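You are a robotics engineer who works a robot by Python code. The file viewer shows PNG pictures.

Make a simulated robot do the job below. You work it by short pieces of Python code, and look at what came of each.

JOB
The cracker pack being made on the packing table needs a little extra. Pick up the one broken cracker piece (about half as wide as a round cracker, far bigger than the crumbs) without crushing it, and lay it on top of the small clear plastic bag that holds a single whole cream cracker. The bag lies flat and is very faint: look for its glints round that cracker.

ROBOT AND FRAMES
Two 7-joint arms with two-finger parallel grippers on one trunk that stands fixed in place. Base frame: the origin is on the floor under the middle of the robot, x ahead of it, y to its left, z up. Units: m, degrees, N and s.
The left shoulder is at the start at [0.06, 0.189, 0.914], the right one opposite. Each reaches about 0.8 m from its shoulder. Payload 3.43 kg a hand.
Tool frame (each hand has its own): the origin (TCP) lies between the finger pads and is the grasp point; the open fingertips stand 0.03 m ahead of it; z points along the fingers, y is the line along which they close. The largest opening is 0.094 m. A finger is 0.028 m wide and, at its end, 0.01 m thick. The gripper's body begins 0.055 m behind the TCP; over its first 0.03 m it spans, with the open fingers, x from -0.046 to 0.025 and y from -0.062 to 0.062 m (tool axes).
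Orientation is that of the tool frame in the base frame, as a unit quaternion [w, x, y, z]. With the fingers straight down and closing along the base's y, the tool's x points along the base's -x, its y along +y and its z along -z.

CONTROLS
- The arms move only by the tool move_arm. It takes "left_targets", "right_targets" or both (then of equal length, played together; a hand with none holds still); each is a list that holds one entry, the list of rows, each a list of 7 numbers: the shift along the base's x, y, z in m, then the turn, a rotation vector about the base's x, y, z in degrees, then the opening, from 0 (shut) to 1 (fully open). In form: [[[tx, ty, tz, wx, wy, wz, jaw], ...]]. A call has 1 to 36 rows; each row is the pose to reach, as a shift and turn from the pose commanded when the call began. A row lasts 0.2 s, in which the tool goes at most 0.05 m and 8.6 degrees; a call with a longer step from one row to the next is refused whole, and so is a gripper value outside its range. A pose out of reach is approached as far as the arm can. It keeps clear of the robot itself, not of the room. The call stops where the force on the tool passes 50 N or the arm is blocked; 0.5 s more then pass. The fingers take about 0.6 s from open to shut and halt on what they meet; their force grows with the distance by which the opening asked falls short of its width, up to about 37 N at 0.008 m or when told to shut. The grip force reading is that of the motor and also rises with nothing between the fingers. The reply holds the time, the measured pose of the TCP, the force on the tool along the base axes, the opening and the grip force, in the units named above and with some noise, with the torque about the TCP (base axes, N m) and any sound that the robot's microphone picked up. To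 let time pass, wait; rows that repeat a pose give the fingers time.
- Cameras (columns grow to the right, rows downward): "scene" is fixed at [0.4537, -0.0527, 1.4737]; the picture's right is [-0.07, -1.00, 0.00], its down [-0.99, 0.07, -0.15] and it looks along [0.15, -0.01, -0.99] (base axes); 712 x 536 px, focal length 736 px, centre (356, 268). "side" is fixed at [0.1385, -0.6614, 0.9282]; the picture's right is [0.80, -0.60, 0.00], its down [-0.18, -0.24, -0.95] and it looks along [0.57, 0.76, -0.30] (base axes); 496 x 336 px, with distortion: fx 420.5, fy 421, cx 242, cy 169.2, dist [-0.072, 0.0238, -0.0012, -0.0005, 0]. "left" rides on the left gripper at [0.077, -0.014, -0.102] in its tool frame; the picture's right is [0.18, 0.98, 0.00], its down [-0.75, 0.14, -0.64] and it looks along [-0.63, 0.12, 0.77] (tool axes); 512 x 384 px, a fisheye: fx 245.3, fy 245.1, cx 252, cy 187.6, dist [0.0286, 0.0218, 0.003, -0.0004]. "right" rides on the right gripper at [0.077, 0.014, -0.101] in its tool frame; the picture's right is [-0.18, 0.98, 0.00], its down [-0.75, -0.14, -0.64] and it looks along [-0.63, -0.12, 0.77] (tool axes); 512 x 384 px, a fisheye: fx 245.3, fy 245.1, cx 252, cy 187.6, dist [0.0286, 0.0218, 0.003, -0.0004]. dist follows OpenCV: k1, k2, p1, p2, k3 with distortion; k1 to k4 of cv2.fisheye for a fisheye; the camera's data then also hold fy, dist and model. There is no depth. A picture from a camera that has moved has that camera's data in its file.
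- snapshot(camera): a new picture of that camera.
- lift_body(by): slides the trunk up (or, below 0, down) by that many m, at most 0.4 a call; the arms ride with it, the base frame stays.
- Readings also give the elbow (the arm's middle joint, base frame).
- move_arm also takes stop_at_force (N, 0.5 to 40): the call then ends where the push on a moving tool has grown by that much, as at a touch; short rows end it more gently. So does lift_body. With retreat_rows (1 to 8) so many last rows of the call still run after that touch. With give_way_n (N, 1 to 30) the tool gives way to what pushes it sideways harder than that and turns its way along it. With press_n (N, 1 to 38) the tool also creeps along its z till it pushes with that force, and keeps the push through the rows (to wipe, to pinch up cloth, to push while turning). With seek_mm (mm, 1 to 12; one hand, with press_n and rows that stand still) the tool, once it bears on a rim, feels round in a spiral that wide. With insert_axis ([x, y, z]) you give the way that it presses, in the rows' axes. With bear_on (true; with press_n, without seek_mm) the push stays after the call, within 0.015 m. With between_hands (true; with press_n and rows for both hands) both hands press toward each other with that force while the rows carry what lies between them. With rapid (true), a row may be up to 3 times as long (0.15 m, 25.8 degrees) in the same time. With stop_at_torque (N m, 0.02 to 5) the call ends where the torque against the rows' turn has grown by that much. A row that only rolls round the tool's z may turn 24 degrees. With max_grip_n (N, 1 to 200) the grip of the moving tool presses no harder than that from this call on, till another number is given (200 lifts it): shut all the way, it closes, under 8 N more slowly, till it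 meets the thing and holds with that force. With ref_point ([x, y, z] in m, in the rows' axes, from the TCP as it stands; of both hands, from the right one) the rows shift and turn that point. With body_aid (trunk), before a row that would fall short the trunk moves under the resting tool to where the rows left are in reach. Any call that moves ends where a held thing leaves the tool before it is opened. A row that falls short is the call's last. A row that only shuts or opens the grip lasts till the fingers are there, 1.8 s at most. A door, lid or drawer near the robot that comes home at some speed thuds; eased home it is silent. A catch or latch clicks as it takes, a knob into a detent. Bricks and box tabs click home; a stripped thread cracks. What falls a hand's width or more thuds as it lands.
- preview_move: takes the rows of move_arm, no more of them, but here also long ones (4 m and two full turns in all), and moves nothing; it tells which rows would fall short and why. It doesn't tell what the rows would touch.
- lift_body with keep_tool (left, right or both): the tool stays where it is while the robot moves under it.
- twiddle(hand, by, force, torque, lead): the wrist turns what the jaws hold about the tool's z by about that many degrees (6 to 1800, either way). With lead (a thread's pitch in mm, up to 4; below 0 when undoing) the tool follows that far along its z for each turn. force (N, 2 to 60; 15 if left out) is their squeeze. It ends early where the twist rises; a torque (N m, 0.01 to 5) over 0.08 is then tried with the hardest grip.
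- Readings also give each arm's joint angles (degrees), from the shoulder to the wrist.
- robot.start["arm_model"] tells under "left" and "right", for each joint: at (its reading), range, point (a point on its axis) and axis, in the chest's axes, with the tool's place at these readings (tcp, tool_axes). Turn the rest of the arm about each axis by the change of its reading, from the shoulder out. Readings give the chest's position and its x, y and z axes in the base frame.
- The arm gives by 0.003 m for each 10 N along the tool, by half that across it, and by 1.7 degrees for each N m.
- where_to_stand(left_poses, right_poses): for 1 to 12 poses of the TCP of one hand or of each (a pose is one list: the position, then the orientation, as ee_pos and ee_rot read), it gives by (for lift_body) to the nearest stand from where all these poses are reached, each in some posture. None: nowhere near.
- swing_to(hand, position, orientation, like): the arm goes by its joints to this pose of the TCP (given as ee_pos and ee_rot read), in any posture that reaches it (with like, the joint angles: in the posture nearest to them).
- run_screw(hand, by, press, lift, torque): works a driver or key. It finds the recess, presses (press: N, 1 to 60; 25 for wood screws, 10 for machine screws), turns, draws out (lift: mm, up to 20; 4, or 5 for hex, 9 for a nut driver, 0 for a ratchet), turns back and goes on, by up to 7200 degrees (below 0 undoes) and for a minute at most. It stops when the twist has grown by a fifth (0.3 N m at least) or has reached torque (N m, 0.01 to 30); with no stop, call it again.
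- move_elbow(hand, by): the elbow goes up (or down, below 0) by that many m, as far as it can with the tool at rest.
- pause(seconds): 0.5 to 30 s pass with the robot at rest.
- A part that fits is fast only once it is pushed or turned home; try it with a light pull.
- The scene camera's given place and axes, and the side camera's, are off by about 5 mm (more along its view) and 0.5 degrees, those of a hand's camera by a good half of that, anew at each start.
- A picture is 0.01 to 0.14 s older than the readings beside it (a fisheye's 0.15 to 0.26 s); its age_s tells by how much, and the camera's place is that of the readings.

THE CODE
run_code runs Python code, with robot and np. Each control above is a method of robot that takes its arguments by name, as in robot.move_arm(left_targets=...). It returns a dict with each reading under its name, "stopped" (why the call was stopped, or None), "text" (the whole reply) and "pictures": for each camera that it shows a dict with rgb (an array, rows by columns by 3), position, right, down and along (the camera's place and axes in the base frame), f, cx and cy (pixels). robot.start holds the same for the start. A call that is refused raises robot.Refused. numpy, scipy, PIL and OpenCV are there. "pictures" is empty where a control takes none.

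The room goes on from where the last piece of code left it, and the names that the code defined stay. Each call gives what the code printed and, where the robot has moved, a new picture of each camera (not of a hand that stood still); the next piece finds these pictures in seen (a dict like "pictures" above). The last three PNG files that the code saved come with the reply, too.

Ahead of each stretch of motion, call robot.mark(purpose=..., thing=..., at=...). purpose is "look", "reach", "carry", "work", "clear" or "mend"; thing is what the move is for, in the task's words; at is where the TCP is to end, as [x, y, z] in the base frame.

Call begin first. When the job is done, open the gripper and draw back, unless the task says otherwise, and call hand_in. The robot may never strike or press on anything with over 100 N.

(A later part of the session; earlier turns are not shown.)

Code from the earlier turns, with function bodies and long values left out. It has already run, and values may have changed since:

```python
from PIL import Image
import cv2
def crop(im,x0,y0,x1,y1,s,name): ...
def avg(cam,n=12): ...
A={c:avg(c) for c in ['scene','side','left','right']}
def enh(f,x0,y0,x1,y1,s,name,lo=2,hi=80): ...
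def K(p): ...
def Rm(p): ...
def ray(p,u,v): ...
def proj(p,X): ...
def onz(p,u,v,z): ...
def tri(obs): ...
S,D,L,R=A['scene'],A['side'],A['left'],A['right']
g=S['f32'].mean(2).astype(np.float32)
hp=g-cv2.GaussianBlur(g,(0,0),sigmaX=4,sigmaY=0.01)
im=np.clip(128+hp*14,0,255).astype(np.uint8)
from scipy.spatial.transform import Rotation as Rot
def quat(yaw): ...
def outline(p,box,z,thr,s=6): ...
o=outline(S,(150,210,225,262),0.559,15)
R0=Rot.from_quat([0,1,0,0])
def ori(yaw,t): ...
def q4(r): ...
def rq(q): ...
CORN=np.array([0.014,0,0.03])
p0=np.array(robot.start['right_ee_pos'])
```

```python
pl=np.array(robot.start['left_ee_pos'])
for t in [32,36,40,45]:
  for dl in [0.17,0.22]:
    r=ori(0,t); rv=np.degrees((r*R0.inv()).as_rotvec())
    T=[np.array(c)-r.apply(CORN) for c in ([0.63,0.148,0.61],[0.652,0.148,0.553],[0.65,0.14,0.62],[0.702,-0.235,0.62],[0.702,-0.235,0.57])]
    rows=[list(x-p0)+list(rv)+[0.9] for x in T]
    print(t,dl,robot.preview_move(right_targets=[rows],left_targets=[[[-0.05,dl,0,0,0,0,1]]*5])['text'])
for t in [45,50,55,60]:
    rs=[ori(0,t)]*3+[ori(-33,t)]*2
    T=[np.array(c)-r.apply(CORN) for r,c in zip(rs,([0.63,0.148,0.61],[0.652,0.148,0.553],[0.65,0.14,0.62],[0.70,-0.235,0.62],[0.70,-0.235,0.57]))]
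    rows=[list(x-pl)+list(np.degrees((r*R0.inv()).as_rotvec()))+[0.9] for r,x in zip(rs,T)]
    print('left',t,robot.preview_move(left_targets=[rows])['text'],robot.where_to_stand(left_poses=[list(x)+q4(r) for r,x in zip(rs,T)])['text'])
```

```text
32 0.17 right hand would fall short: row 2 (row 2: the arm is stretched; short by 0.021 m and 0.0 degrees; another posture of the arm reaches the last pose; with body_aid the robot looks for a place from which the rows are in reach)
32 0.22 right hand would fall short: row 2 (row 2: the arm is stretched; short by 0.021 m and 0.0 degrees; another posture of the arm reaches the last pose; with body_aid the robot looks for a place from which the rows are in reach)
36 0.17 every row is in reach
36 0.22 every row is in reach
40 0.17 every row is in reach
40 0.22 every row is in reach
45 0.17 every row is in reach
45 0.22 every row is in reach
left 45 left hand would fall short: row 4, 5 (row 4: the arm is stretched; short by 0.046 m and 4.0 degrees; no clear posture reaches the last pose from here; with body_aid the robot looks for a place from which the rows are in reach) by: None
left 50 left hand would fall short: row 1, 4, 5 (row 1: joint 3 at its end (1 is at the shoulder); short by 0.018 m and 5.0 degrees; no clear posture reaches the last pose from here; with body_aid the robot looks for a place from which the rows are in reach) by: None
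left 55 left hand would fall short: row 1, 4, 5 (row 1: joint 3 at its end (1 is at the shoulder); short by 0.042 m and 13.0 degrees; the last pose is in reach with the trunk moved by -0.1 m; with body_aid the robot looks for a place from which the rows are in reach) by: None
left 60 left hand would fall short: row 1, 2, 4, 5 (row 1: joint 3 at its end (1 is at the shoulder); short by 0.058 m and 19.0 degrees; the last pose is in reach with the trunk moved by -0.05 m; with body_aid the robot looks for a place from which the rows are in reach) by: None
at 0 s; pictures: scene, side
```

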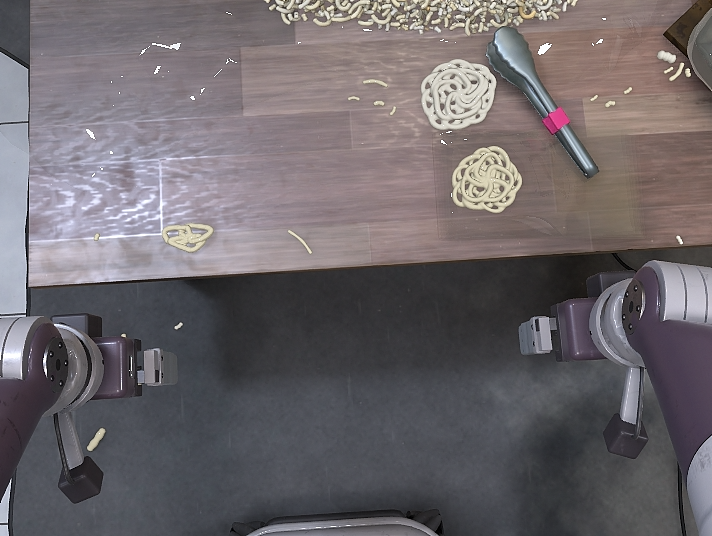

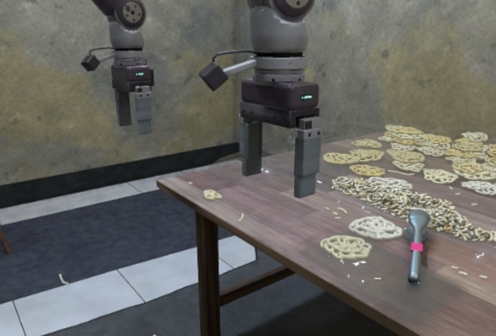

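```python
TILT=40
rG=ori(0,TILT); rv=np.degrees((rG*R0.inv()).as_rotvec())
pre=np.array([0.632,0.148,0.592])-rG.apply(CORN)
def ease(n): 
    s=np.arange(1,n+1)/n; return s*s*(3-2*s)
n=16; e=ease(n); el=np.r_[ease(12),np.ones(4)]
rows=[list((pre-p0)*s)+list(rv*s)+[1.0] for s in e]
lrows=[list(np.array([-0.05,0.19,0])*s)+[0,0,0,1.0] for s in el]
pv=robot.preview_move(right_targets=[rows],left_targets=[lrows])['text']; print(pv)
if 'every row' in pv:
    robot.mark(purpose='reach',thing='broken cracker piece',at=list(pre))
    r=robot.move_arm(right_targets=[rows],left_targets=[lrows]); print(pre,r['text'])
```

```text
every row is in reach
[0.62344099 0.148      0.62398036] time_s: 4.3
left_ee_pos: [0.4283, 0.3698, 0.766]
left_ee_rot: [-0.001, 0.0, 1.0, 0.0]
left_force: [0.6, -0.1, -1.1]
left_ft_torque: [0.0, 0.01, -0.03]
left_gripper_width: 0.0941
left_grasp_force: 0.1
left_joint angles: [26.1, 25.0, 19.3, 93.6, -0.1, 42.2, -26.1]
left_elbow: [0.2398, 0.2766, 1.1491]
right_ee_pos: [0.6241, 0.1479, 0.6223]
right_ee_rot: [0.342, -0.001, 0.94, 0.0]
right_force: [0.0, -0.3, -0.7]
right_ft_torque: [-0.05, -0.02, -0.02]
right_gripper_width: 0.0941
right_grasp_force: 0.0
right_joint angles: [-38.0, 74.1, 19.9, 32.4, -51.4, 30.4, 78.1]
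right_elbow: [0.3045, 0.0012, 0.9107]
left joints allow a turn about the tool's z of: [140.0, -190.0]
right joints allow a turn about the tool's z of: [110.0, -250.0]
trunk travel left (down, up): [-0.486, 0.504]
chest position: [-0.0, 0.0015, 0.9153]
chest axes: [[1.0, 0.0, -0.001], [0.0, 1.0, -0.0008], [0.001, 0.0008, 1.0]]
at 4 s; pictures: scene, right, left, side
```

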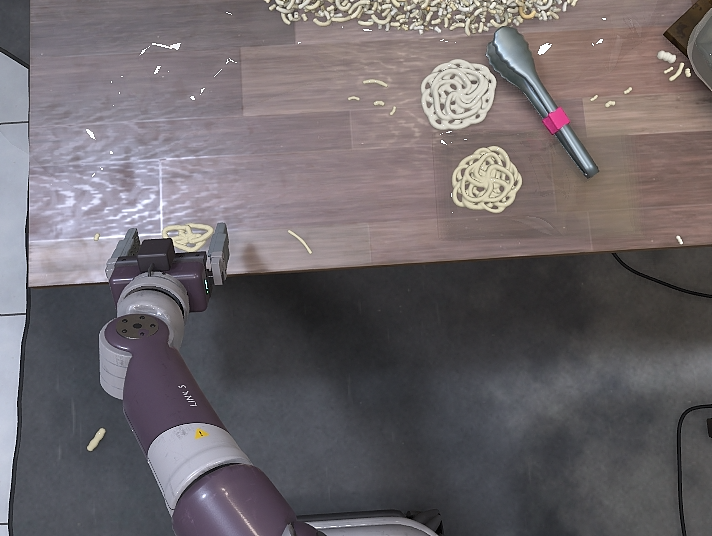

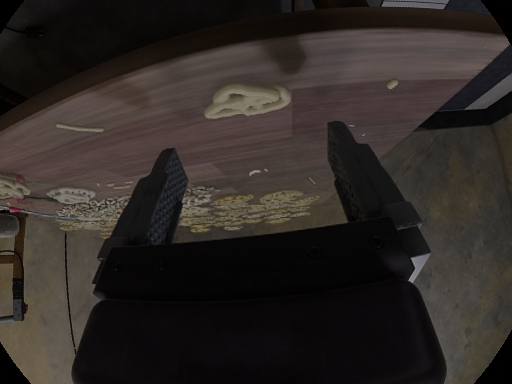

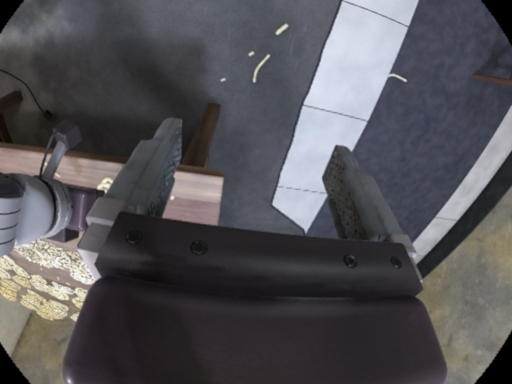

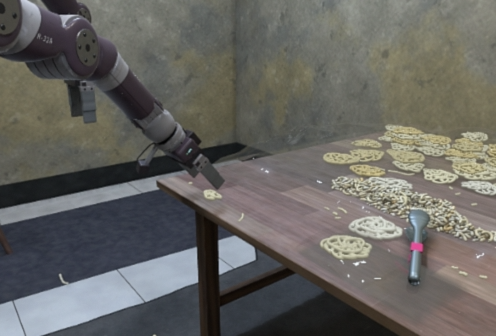

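```python
r1=r
B={c:avg(c,10) for c in ['scene','side','left','right']}
def gam(p,g=0.6,k=330): return np.clip((p['f32']/255)**g*k,0,255).astype(np.uint8)
def tips(r,w=None):
    w=r['right_gripper_width'] if w is None else w
    Rr=rq(r['right_ee_rot']); p=np.array(r['right_ee_pos'])
    return np.array([p+Rr.apply([x,s*(w/2+d),0.03]) for s in(-1,1) for d in (0,0.01) for x in(0.014,-0.014)])
def show(p,box,s,name,pts=None,g=False):
    x0,y0,x1,y1=box; im=gam(p) if g else p['rgb']
    c=cv2.resize(im[y0:y1,x0:x1],None,fx=s,fy=s,interpolation=cv2.INTER_CUBIC).copy()
    if pts is not None:
        for u,v in proj(p,pts): cv2.circle(c,(int((u-x0+.5)*s),int((v-y0+.5)*s)),3,(255,0,0),-1)
    Image.fromarray(c).save(name)
show(B['right'],(140,50,420,220),5,'a.png',tips(r1),True)
show(B['scene'],(85,200,245,290),8,'b.png',tips(r1))
show(B['side'],(150,140,260,230),10,'c.png',tips(r1))
print(tips(r1).round(4), B['right']['position'])
```

```text
[[0.6327 0.1008 0.5903]
 [0.6542 0.1009 0.6083]
 [0.6328 0.0908 0.5904]
 [0.6542 0.0909 0.6083]
 [0.6326 0.1949 0.5903]
 [0.654  0.195  0.6083]
 [0.6325 0.2049 0.5903]
 [0.654  0.205  0.6083]] [0.4995 0.1613 0.6521]
at 4 s; pictures: a.png, b.png, c.png
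```

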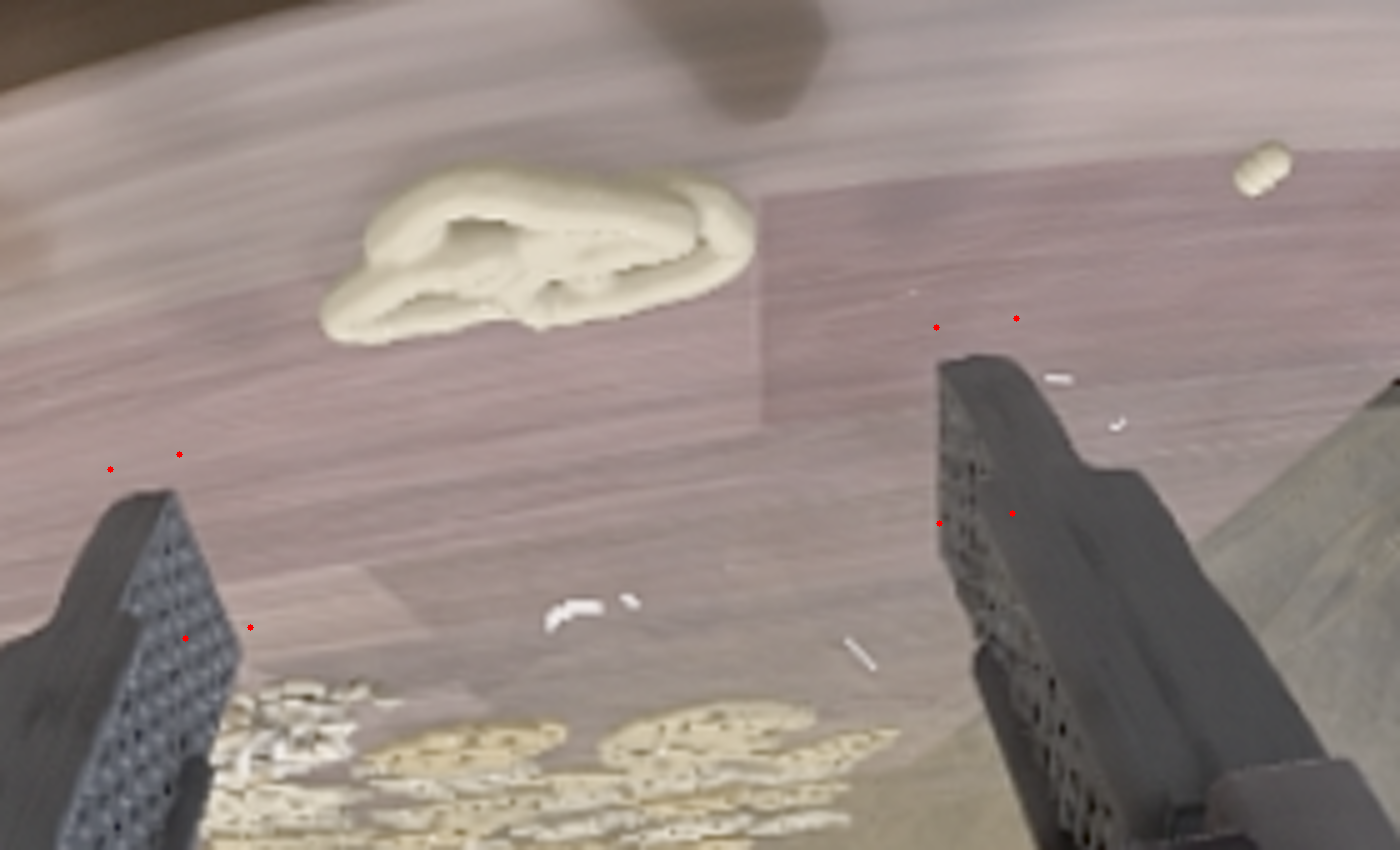

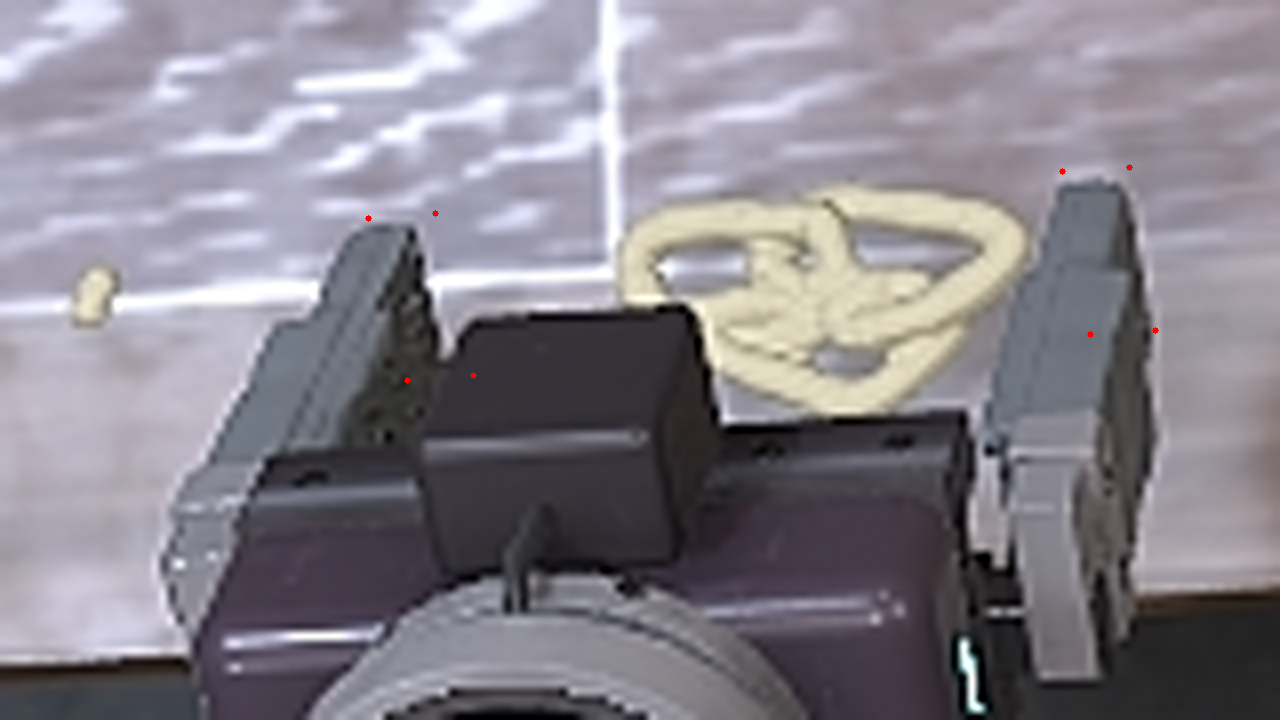

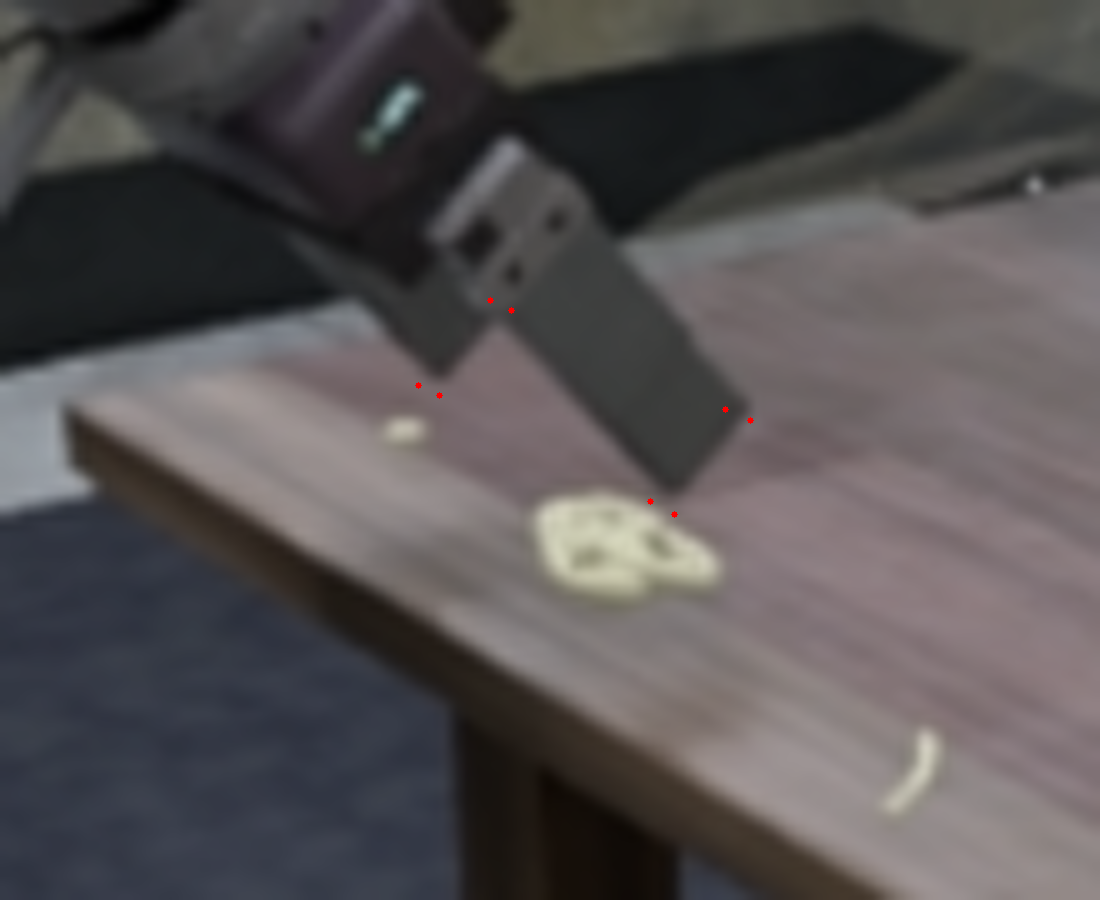

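```python
def tiles(items,name,h=14,s=10,cols=5):
    T=[]
    for p,u,v,g in items:
        im=gam(p) if g else p['rgb']; im=cv2.copyMakeBorder(im,h,h,h,h,cv2.BORDER_CONSTANT)
        ui,vi=int(round(u)),int(round(v))
        c=cv2.resize(im[vi:vi+2*h+1,ui:ui+2*h+1],None,fx=s,fy=s,interpolation=cv2.INTER_CUBIC).copy()
        cv2.circle(c,(int((u-ui+h+.5)*s),int((v-vi+h+.5)*s)),2,(255,0,0),-1)
        cv2.putText(c,f'{len(T)}: {u},{v}',(3,14),0,0.5,(0,255,0),1); T.append(c)
    while len(T)%cols: T.append(np.zeros_like(T[0]))
    Image.fromarray(np.vstack([np.hstack(T[i:i+cols]) for i in range(0,len(T),cols)])).save(name)
V={'S':S,'D':D,'LA':L,'RA':R,'LB':B['left'],'RB':B['right']}
OBS={'crumb':{'S':(96.4,236.5),'RB':(392.1,83.3),'D':(189.9,182.5),'LA':(283.5,190.2)},
'T1':{'S':(161.3,233.4),'RB':(291.1,88.7),'LA':(235.5,181.6)},
'T2':{'S':(159.5,159.5),'RB':(291.5,134.9),'LA':(230.5,220.2)},
'st1':{'S':(289.5,231),'RB':(101,130),'D':(242.2,213.4),'RA':(430.5,153.6),'LA':(131,156)},
'st2':{'S':(310.5,251.5),'RB':(58,125),'D':(238.7,220.3),'RA':(422.8,140.8),'LA':(126,150)},
'corner':{'S':(29,287),'D':(156,180),'LB':(223,176),'RB':(510,35)},
'A':{'S':(210.5,229.5),'RB':(209.1,112.9),'D':(219.5,196.2),'LA':(197.3,179.3),'RA':(472,154)}}
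tiles([(V[c],u,v,c[0]=='R') for k in OBS for c,(u,v) in OBS[k].items()],'a.png',h=12,s=9,cols=6)
```

```text
at 4 s; pictures: a.png
```

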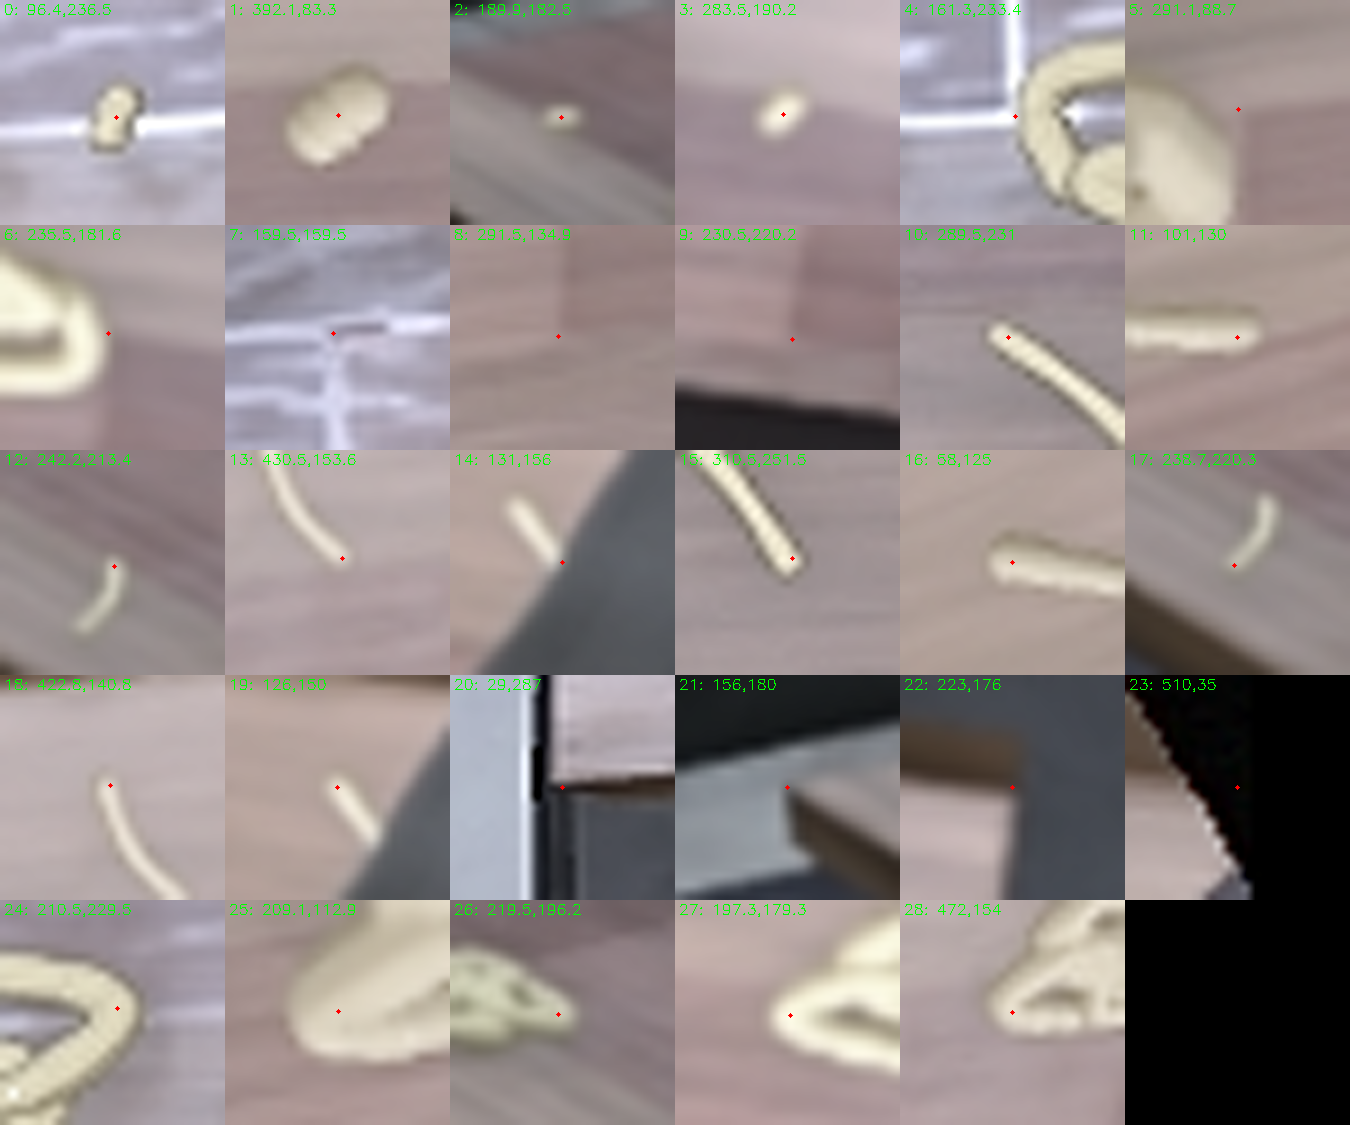

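```python
from scipy.optimize import least_squares
del OBS['st1']['LA']; del OBS['corner']['RB']
OBS['corner']['S']=(27.6,286.8); OBS['corner']['LB']=(223.3,176.3); OBS['st2']['S']=(310.2,252.0); OBS['st1']['S']=(289,230.8)
OBS['cream']={'S':(486,179.5),'D':(346,247),'LA':(33.5,173),'RA':(298,197)}
OBS['white']={'S':(458,94),'D':(375.5,227.5),'LA':(63,214),'RB':(71,195.5)}
OBS['C']={'S':(640/8+84.5,262/8+199.5),'RB':(730/5+139.5,232/5+49.5),'LA':(443/7+169.5,303/7+139.5)}
OBS['B']={'S':(855/8+84.5,395/8+199.5),'RB':(490/5+139.5,190/5+49.5),'LA':(302/7+169.5,210/7+139.5)}
# fingertip corners: (reading, side, outer, xsign) -> pixels
r0=robot.start
FO=[(r1,'RB',-1,0,1,(174/5+139.5,488/5+49.5)),(r1,'RB',-1,0,-1,(244/5+139.5,655/5+49.5)),(r1,'RB',1,0,1,(938/5+139.5,360/5+49.5)),(r1,'RB',1,0,-1,(939/5+139.5,550/5+49.5)),
(r1,'S',-1,0,-1,(1058/8+84.5,184/8+199.5)),(r1,'S',1,0,-1,(415/8+84.5,224/8+199.5)),
(r1,'D',-1,1,1,(680/10+149.5,497/10+139.5)),(r1,'D',-1,1,-1,(753/10+149.5,408/10+139.5)),(r1,'D',1,0,1,(443/10+149.5,380/10+139.5)),
(r0,'D',-1,1,1,(657/6+189.5,948/6+39.5)),(r0,'D',-1,1,-1,(750/6+189.5,928/6+39.5)),(r0,'D',1,0,1,(337/6+189.5,816/6+39.5)),(r0,'D',1,0,-1,(428/6+189.5,796/6+39.5))]
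grp={'S':0,'D':1,'LA':2,'LB':2,'RA':3,'RB':3}
def corr(p,d):
    q=dict(p); M=Rm(p); q['position']=np.array(p['position'])+M.T@d[:3]
    M2=Rot.from_rotvec(d[3:]).as_matrix()@M; q['right'],q['down'],q['along']=M2; return q
names=list(OBS); X0=np.array([tri([(V[c],*uv) for c,uv in OBS[k].items()])[0] for k in names])
H={'crumb':(0.0025,.0007),'T1':(0,.0003),'T2':(0,.0003),'corner':(0,.0005),'st1':(0.002,.001),'st2':(0.002,.001)}
def res(x,dbg=False):
    d=x[:24].reshape(4,6); zt,hw,ln=x[24:27]; X=x[27:].reshape(-1,3); o=[]
    C={c:corr(V[c],d[grp[c]]) for c in V}
    for i,k in enumerate(names):
        for c,uv in OBS[k].items():
            e=proj(C[c],X[i])[0]-uv; o+=list(e/(1.5 if k in('cream','white') else 1.0 if k in 'ABC' else 0.5))
            if dbg: print(k,c,e.round(1),end='; ')
        if k in H: o.append((X[i,2]-zt-H[k][0])/H[k][1])
    for rr,c,s,ou,xs,uv in FO:
        Pt=np.array(rr['right_ee_pos'])+rq(rr['right_ee_rot']).apply([xs*hw,s*(0.047+0.009*ou),ln])
        e=proj(C[c],Pt)[0]-uv; o+=list(e/0.7)
        if dbg: print('f',c,e.round(1),end='; ')
    for i in range(4):
        k=1 if i<2 else .55
        o+=list(d[i,:3]/(k*np.array([.004,.004,.007])))+list(d[i,3:]/np.radians(.4*k))
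    o+=[(hw-.014)/.001,(ln-.03)/.002]
    return np.array(o)
sol=least_squares(res,np.r_[np.zeros(24),.552,.014,.03,X0.ravel()],x_scale=0.001)
res(sol.x,True); cov=np.linalg.inv(sol.jac.T@sol.jac); sd=np.sqrt(np.diag(cov))
dC=sol.x[:24].reshape(4,6); print('\n',(dC[:,:3]*1000).round(1),np.degrees(dC[:,3:]).round(2)); print('table,hw,len',sol.x[24:27],sd[24:27])
for k,X in zip(names,sol.x[27:].reshape(-1,3)): print(k,X.round(4))
Sc=corr(S,dC[0]); zt=sol.x[24]
o=outline(Sc,(150,210,225,262),zt+0.005,15); print(o.round(4)); M=cv2.moments((o*1000).astype(np.float32)); print(M['m10']/M['m00'],M['m01']/M['m00'])
```

```text
crumb S [-0.1 -0.5]; crumb RB [ 0.1 -0.2]; crumb D [0.2 0.2]; crumb LA [-0.1 -0.5]; T1 S [ 0.4 -0.2]; T1 RB [ 0.1 -0. ]; T1 LA [ 0.4 -0.1]; T2 S [-0.3  0.3]; T2 RB [0.2 0.5]; T2 LA [-0.6 -0. ]; st1 S [ 0.1 -0. ]; st1 RB [ 0.  -0.2]; st1 D [ 0.4 -0. ]; st1 RA [ 0.2 -0.2]; st2 S [-0.3 -0.2]; st2 RB [-0.3 -0.1]; st2 D [0.2 0.1]; st2 RA [-0.1  0.2]; st2 LA [ 0.1 -0.2]; corner S [0.  0.2]; corner D [-0.6 -0.4]; corner LB [-0.3  0.7]; A S [-0.3  0.1]; A RB [0.1 0.6]; A D [0.4 0.4]; A LA [ 0.1 -0. ]; A RA [-0.6 -1.2]; cream S [0.  0.6]; cream D [0.7 0.4]; cream LA [-0.1  0.3]; cream RA [0.8 0.3]; white S [-0.2 -0.6]; white D [-0.8  0.3]; white LA [-1.4  0.3]; white RB [-0.1 -0.7]; C S [0.2 0.1]; C RB [ 0.1 -0.1]; C LA [-0.1  0.2]; B S [-0.7 -0.4]; B RB [-1.   0.1]; B LA [1.6 0. ]; f RB [ 0.4 -0.3]; f RB [ 0.4 -0.1]; f RB [-0.5  0.2]; f RB [-0.1  0.2]; f S [-0.1  0.5]; f S [0.6 0.3]; f D [-0.3  0.1]; f D [-0.1 -0.1]; f D [0.2 0. ]; f D [-0.7  0.5]; f D [-0.2 -1.1]; f D [0.3 0.4]; f D [ 0.5 -0. ]; 
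 [[-0.9 -0.2 14.5]
 [-0.8 -1.1  0.7]
 [-1.   0.3  0.9]
 [ 0.4 -2.8 -0.5]] [[-0.22  0.05  0.42]
 [ 0.2   0.07  0.15]
 [ 0.04  0.23 -0.02]
 [-0.09 -0.    0.01]]
table,hw,len [0.5495981  0.01365801 0.02867   ] [0.00093068 0.00021925 0.00105903]
crumb [0.6583 0.2623 0.5528]
T1 [0.6578 0.1812 0.5496]
T2 [0.754  0.1827 0.5494]
st1 [0.651  0.0206 0.5523]
st2 [ 0.6227 -0.0042  0.5522]
corner [0.5993 0.3493 0.5492]
A [0.6567 0.1182 0.5595]
cream [ 0.6997 -0.2306  0.5606]
white [ 0.8184 -0.2051  0.5555]
C [0.6574 0.176  0.5554]
B [0.6348 0.1437 0.5564]
[[0.6579 0.1158]
 [0.6562 0.1158]
 [0.6535 0.1171]
 [0.6379 0.1305]
 [0.6332 0.1371]
 [0.6319 0.1402]
 [0.6313 0.1452]
 [0.6316 0.1473]
 [0.6358 0.157 ]
 [0.6428 0.1708]
 [0.6458 0.1751]
 [0.6537 0.1793]
 [0.6592 0.1792]
 [0.6619 0.1779]
 [0.6639 0.1756]
 [0.6653 0.1729]
 [0.6661 0.1687]
 [0.6676 0.1435]
 [0.6658 0.1312]
 [0.6633 0.121 ]
 [0.6607 0.1173]]
651.7866275293366 148.12256639694192
at 4 s; pictures: none, as the robot has not moved
```

```python
def corner(r): return np.array(r['right_ee_pos'])+rq(r['right_ee_rot']).apply(CORN)
d=np.array([0.6555,0.147,0.5512])-corner(r1); print(d)
n=8; rows=[]
for s in np.arange(1,n+1)/n:
    a=1-(1-s)**2; b=1-(1-s)**1.3
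    rows.append([d[0]*a,d[1]*a,d[2]*b,0,0,0,1-0.13*min(1,2*s)])
print(robot.preview_move(right_targets=[rows])['text'])
robot.mark(purpose='reach',thing='broken cracker piece',at=list(np.array(r1['right_ee_pos'])+d))
r2=robot.move_arm(right_targets=[rows],stop_at_force=3); print(r2['text'],corner(r2))
Cc={c:avg(c,8) for c in ['scene','side','right']}
show(Cc['right'],(140,70,380,220),6,'a.png',None,True)
show(Cc['scene'],(105,200,265,290),8,'b.png')
show(Cc['side'],(160,150,270,230),10,'c.png')
```

```text
[ 0.02284892 -0.0008942  -0.03911752]
every row is in reach
time_s: 6.9
left_ee_pos: [0.4283, 0.3698, 0.766]
left_ee_rot: [-0.001, 0.0, 1.0, 0.0]
left_force: [0.2, 0.4, 0.2]
left_ft_torque: [-0.01, 0.05, -0.01]
left_gripper_width: 0.0941
left_grasp_force: 0.0
left_joint angles: [26.1, 25.0, 19.3, 93.6, -0.1, 42.2, -26.1]
left_elbow: [0.2398, 0.2766, 1.1491]
right_ee_pos: [0.6454, 0.1464, 0.5844]
right_ee_rot: [0.343, 0.0, 0.939, 0.0]
right_force: [0.2, -0.4, -0.3]
right_ft_torque: [0.0, 0.02, 0.01]
right_gripper_width: 0.0822
right_grasp_force: 0.0
right_joint angles: [-36.5, 96.0, 1.6, 21.6, -42.8, 34.3, 67.0]
right_elbow: [0.3111, -0.0025, 0.8433]
right joints allow a turn about the tool's z of: [110.0, -240.0]
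trunk travel left (down, up): [-0.486, 0.504]
chest position: [-0.0, 0.0015, 0.9153]
chest axes: [[1.0, 0.0, -0.001], [0.0, 1.0, -0.0008], [0.001, 0.0008, 1.0]] [0.65403305 0.1464     0.55243955]
at 7 s; pictures: scene, right, side, a.png, b.png, c.png
```

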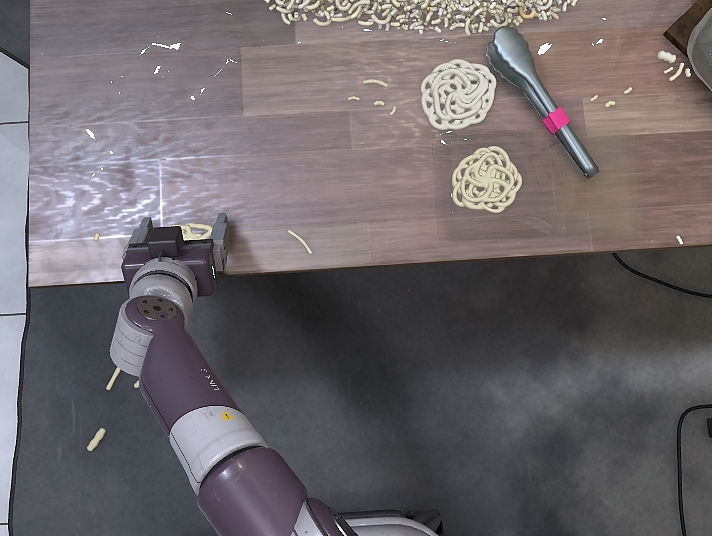

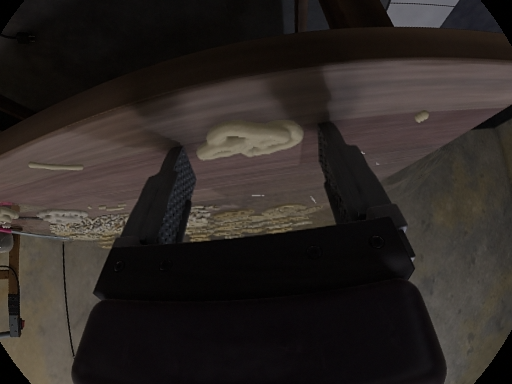

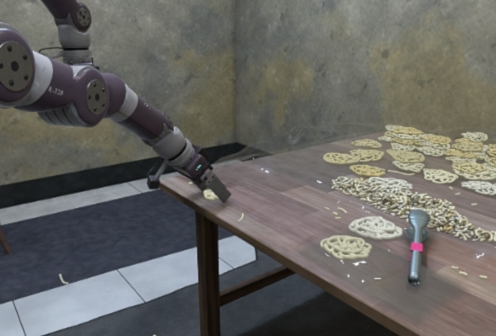

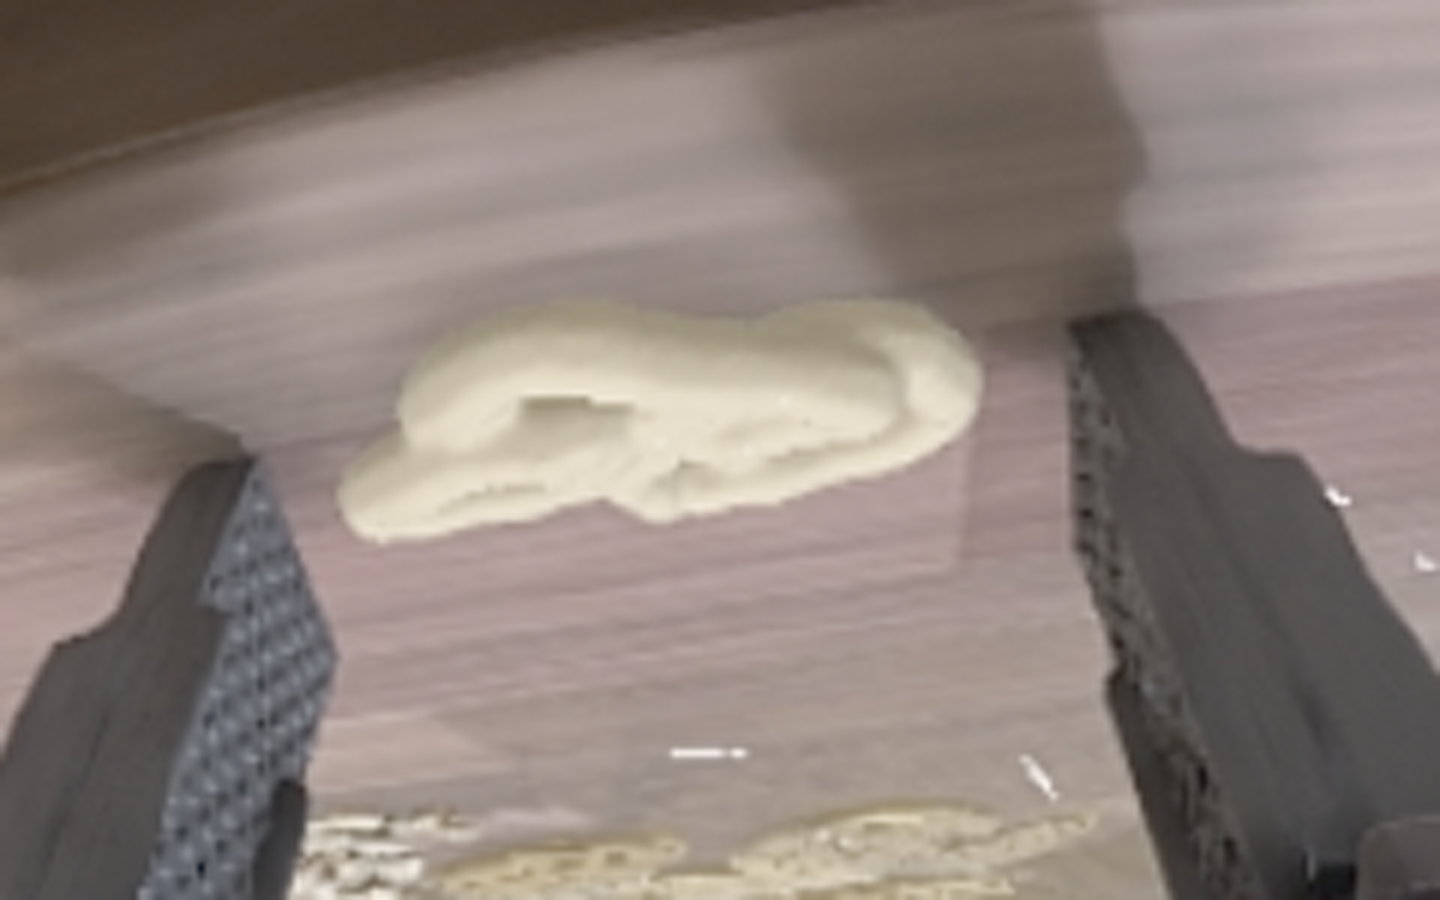

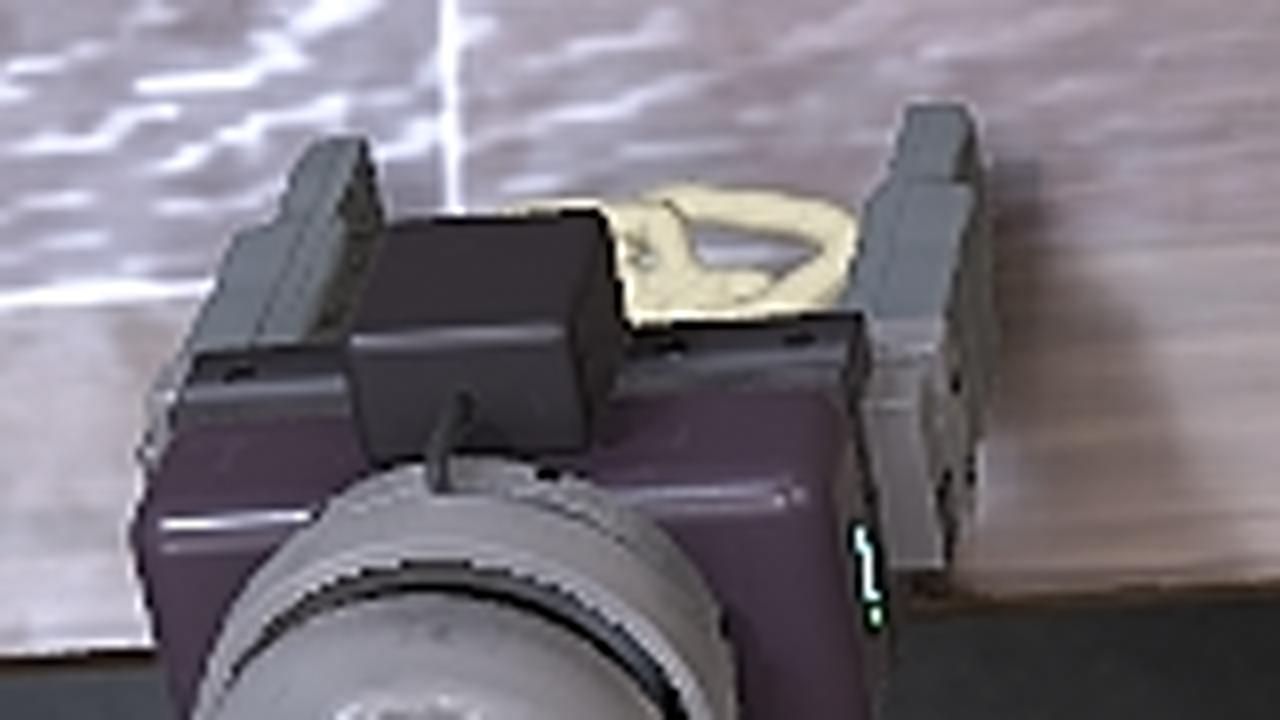

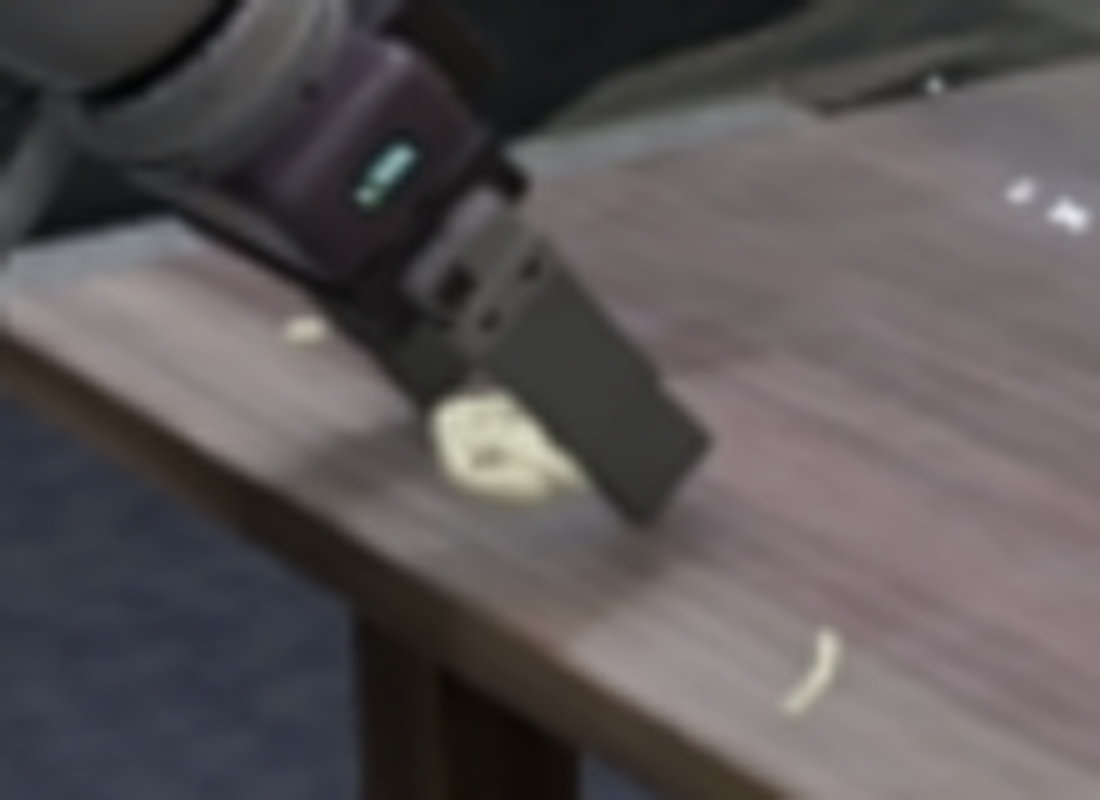

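```python
d=[0.0008,0.0004,-0.0011]
robot.mark(purpose='reach',thing='broken cracker piece',at=list(np.array(r2['right_ee_pos'])+d))
r3=robot.move_arm(right_targets=[[d+[0,0,0,0.78],d+[0,0,0,0.0]]],max_grip_n=3); print(r3['text'],corner(r3))
E={c:avg(c,8) for c in ['scene','side','right']}
show(E['right'],(140,70,380,220),6,'a.png',None,True)
show(E['scene'],(105,200,265,290),8,'b.png')
```

```text
time_s: 8.4
left_ee_pos: [0.4283, 0.3698, 0.766]
left_ee_rot: [-0.001, 0.0, 1.0, 0.0]
left_force: [-0.3, 0.3, -0.8]
left_ft_torque: [0.0, -0.04, -0.02]
left_gripper_width: 0.0941
left_grasp_force: 0.0
left_joint angles: [26.1, 25.0, 19.2, 93.6, -0.1, 42.2, -26.1]
left_elbow: [0.2398, 0.2766, 1.1491]
right_ee_pos: [0.6481, 0.1475, 0.5834]
right_ee_rot: [0.34, 0.0, 0.94, 0.0]
right_force: [0.8, -0.8, 0.4]
right_ft_torque: [-0.02, -0.01, -0.02]
right_gripper_width: 0.0647
right_grasp_force: 1.7
right_joint angles: [-36.5, 99.5, -2.5, 20.4, -40.7, 35.8, 64.5]
right_elbow: [0.3093, -0.0058, 0.833]
right joints allow a turn about the tool's z of: [100.0, -240.0]
trunk travel left (down, up): [-0.486, 0.504]
chest position: [-0.0, 0.0015, 0.9153]
chest axes: [[1.0, 0.0, -0.001], [0.0, 1.0, -0.0008], [0.001, 0.0008, 1.0]] [0.65653074 0.1475     0.55138559]
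at 8 s; pictures: scene, right, side, a.png, b.png
```

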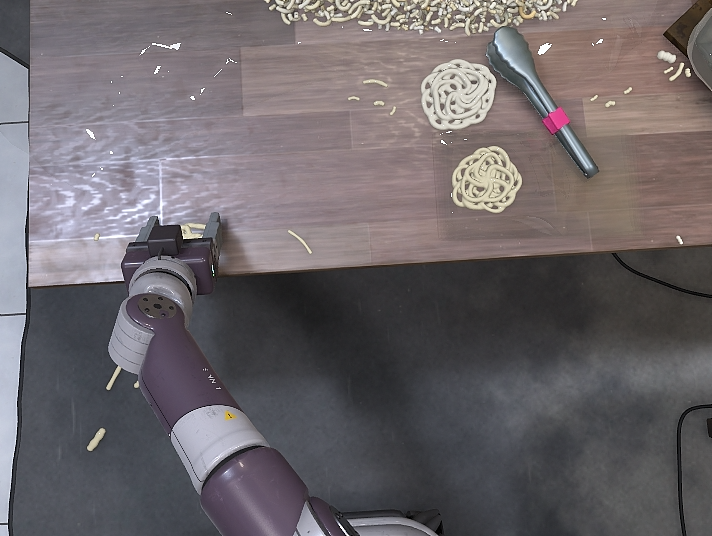

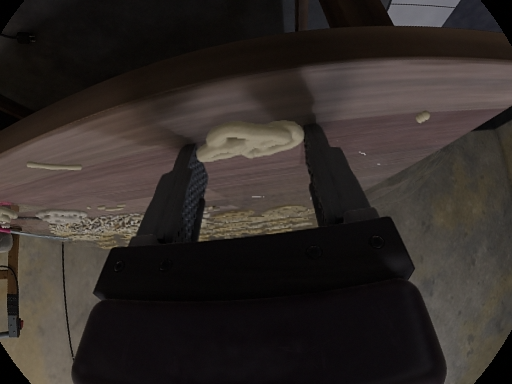

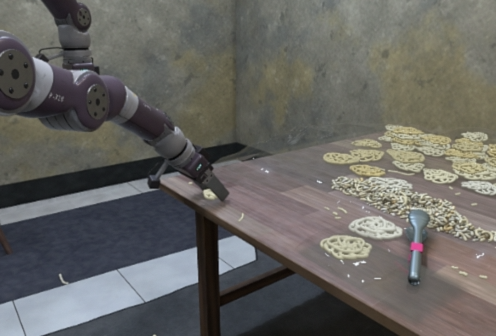

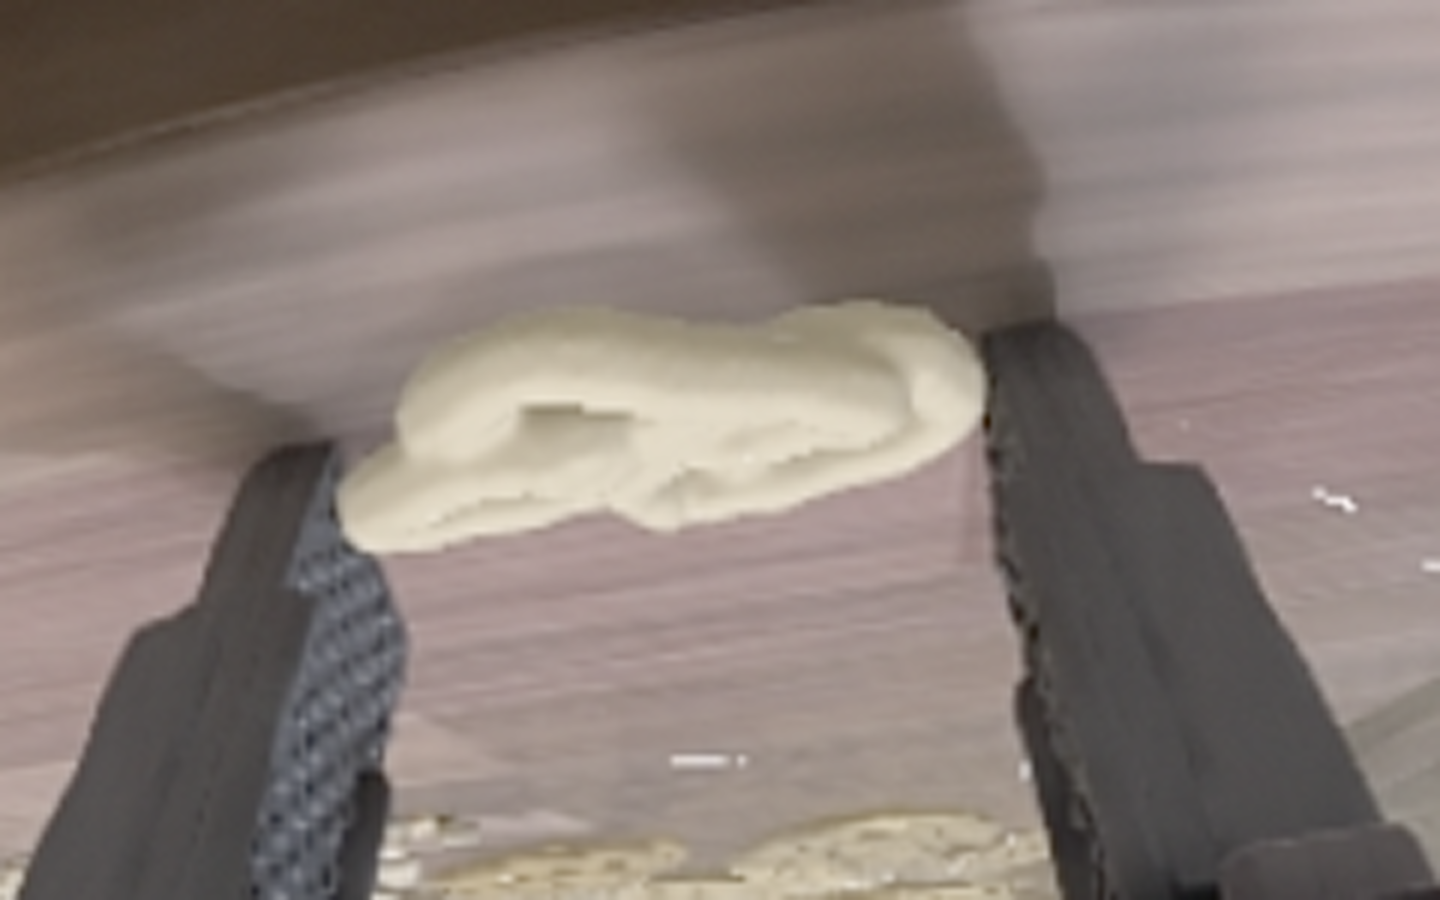

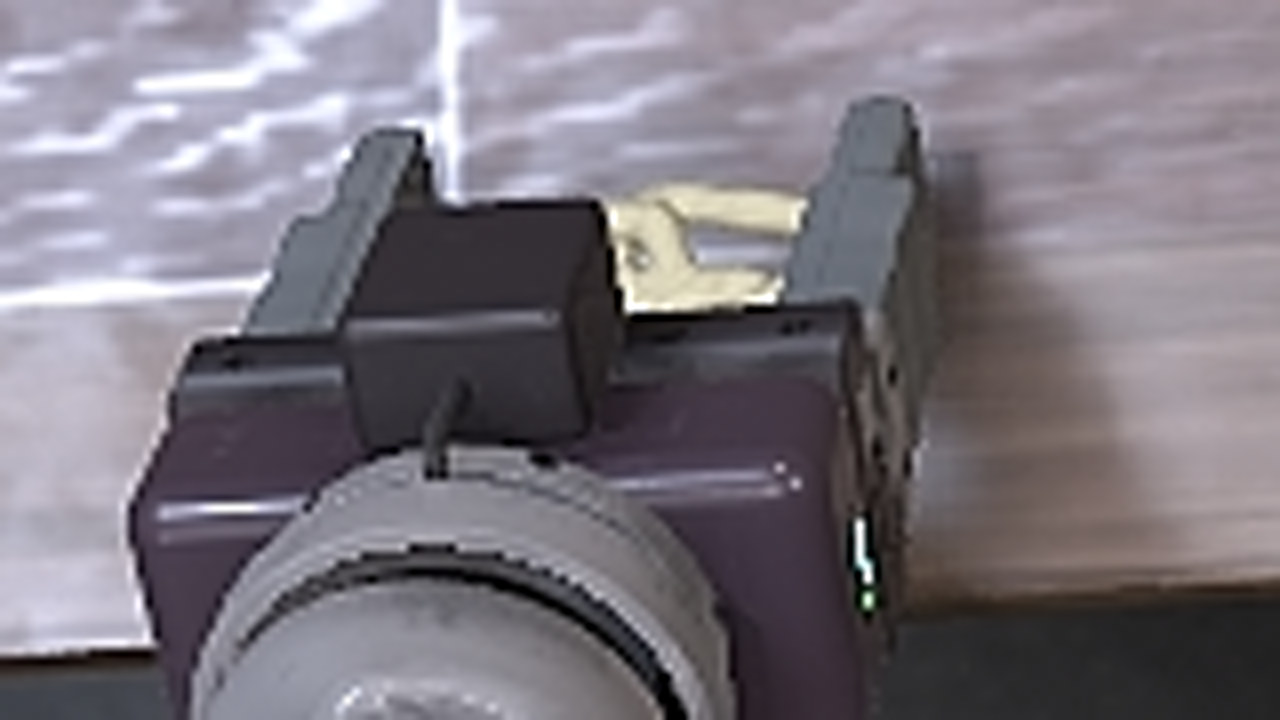

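```python
d=np.array([0,-0.004,0.022])
robot.mark(purpose='carry',thing='broken cracker piece',at=list(np.array(r3['right_ee_pos'])+d))
r4=robot.move_arm(right_targets=[[[0,d[1]*s*s,d[2]*s,0,0,0,0.0] for s in ease(5)]],max_grip_n=3); print(r4['text'],corner(r4))
F={c:avg(c,8) for c in ['side','right']}
show(F['right'],(140,70,380,220),6,'a.png',None,True)
show(F['side'],(160,150,270,230),10,'c.png')
```

```text
time_s: 9.9
left_ee_pos: [0.4284, 0.3698, 0.766]
left_ee_rot: [-0.001, 0.0, 1.0, 0.0]
left_force: [-0.2, -0.3, -0.1]
left_ft_torque: [-0.01, 0.0, 0.01]
left_gripper_width: 0.0941
left_grasp_force: 0.1
left_joint angles: [26.1, 25.0, 19.2, 93.6, -0.1, 42.2, -26.1]
left_elbow: [0.2398, 0.2766, 1.1491]
right_ee_pos: [0.6469, 0.1441, 0.6048]
right_ee_rot: [0.34, 0.0, 0.94, 0.0]
right_force: [0.0, 0.5, 0.0]
right_ft_torque: [-0.01, -0.03, 0.03]
right_gripper_width: 0.0647
right_grasp_force: 2.3
right_joint angles: [-36.2, 87.7, 7.4, 26.1, -44.1, 33.0, 68.5]
right_elbow: [0.3109, -0.0048, 0.8726]
right joints allow a turn about the tool's z of: [110.0, -240.0]
trunk travel left (down, up): [-0.486, 0.504]
chest position: [0.0001, 0.0015, 0.9153]
chest axes: [[1.0, 0.0, -0.001], [0.0, 1.0, -0.0008], [0.001, 0.0008, 1.0]] [0.65533074 0.1441     0.57278559]
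at 10 s; pictures: scene, right, side, a.png, c.png
```

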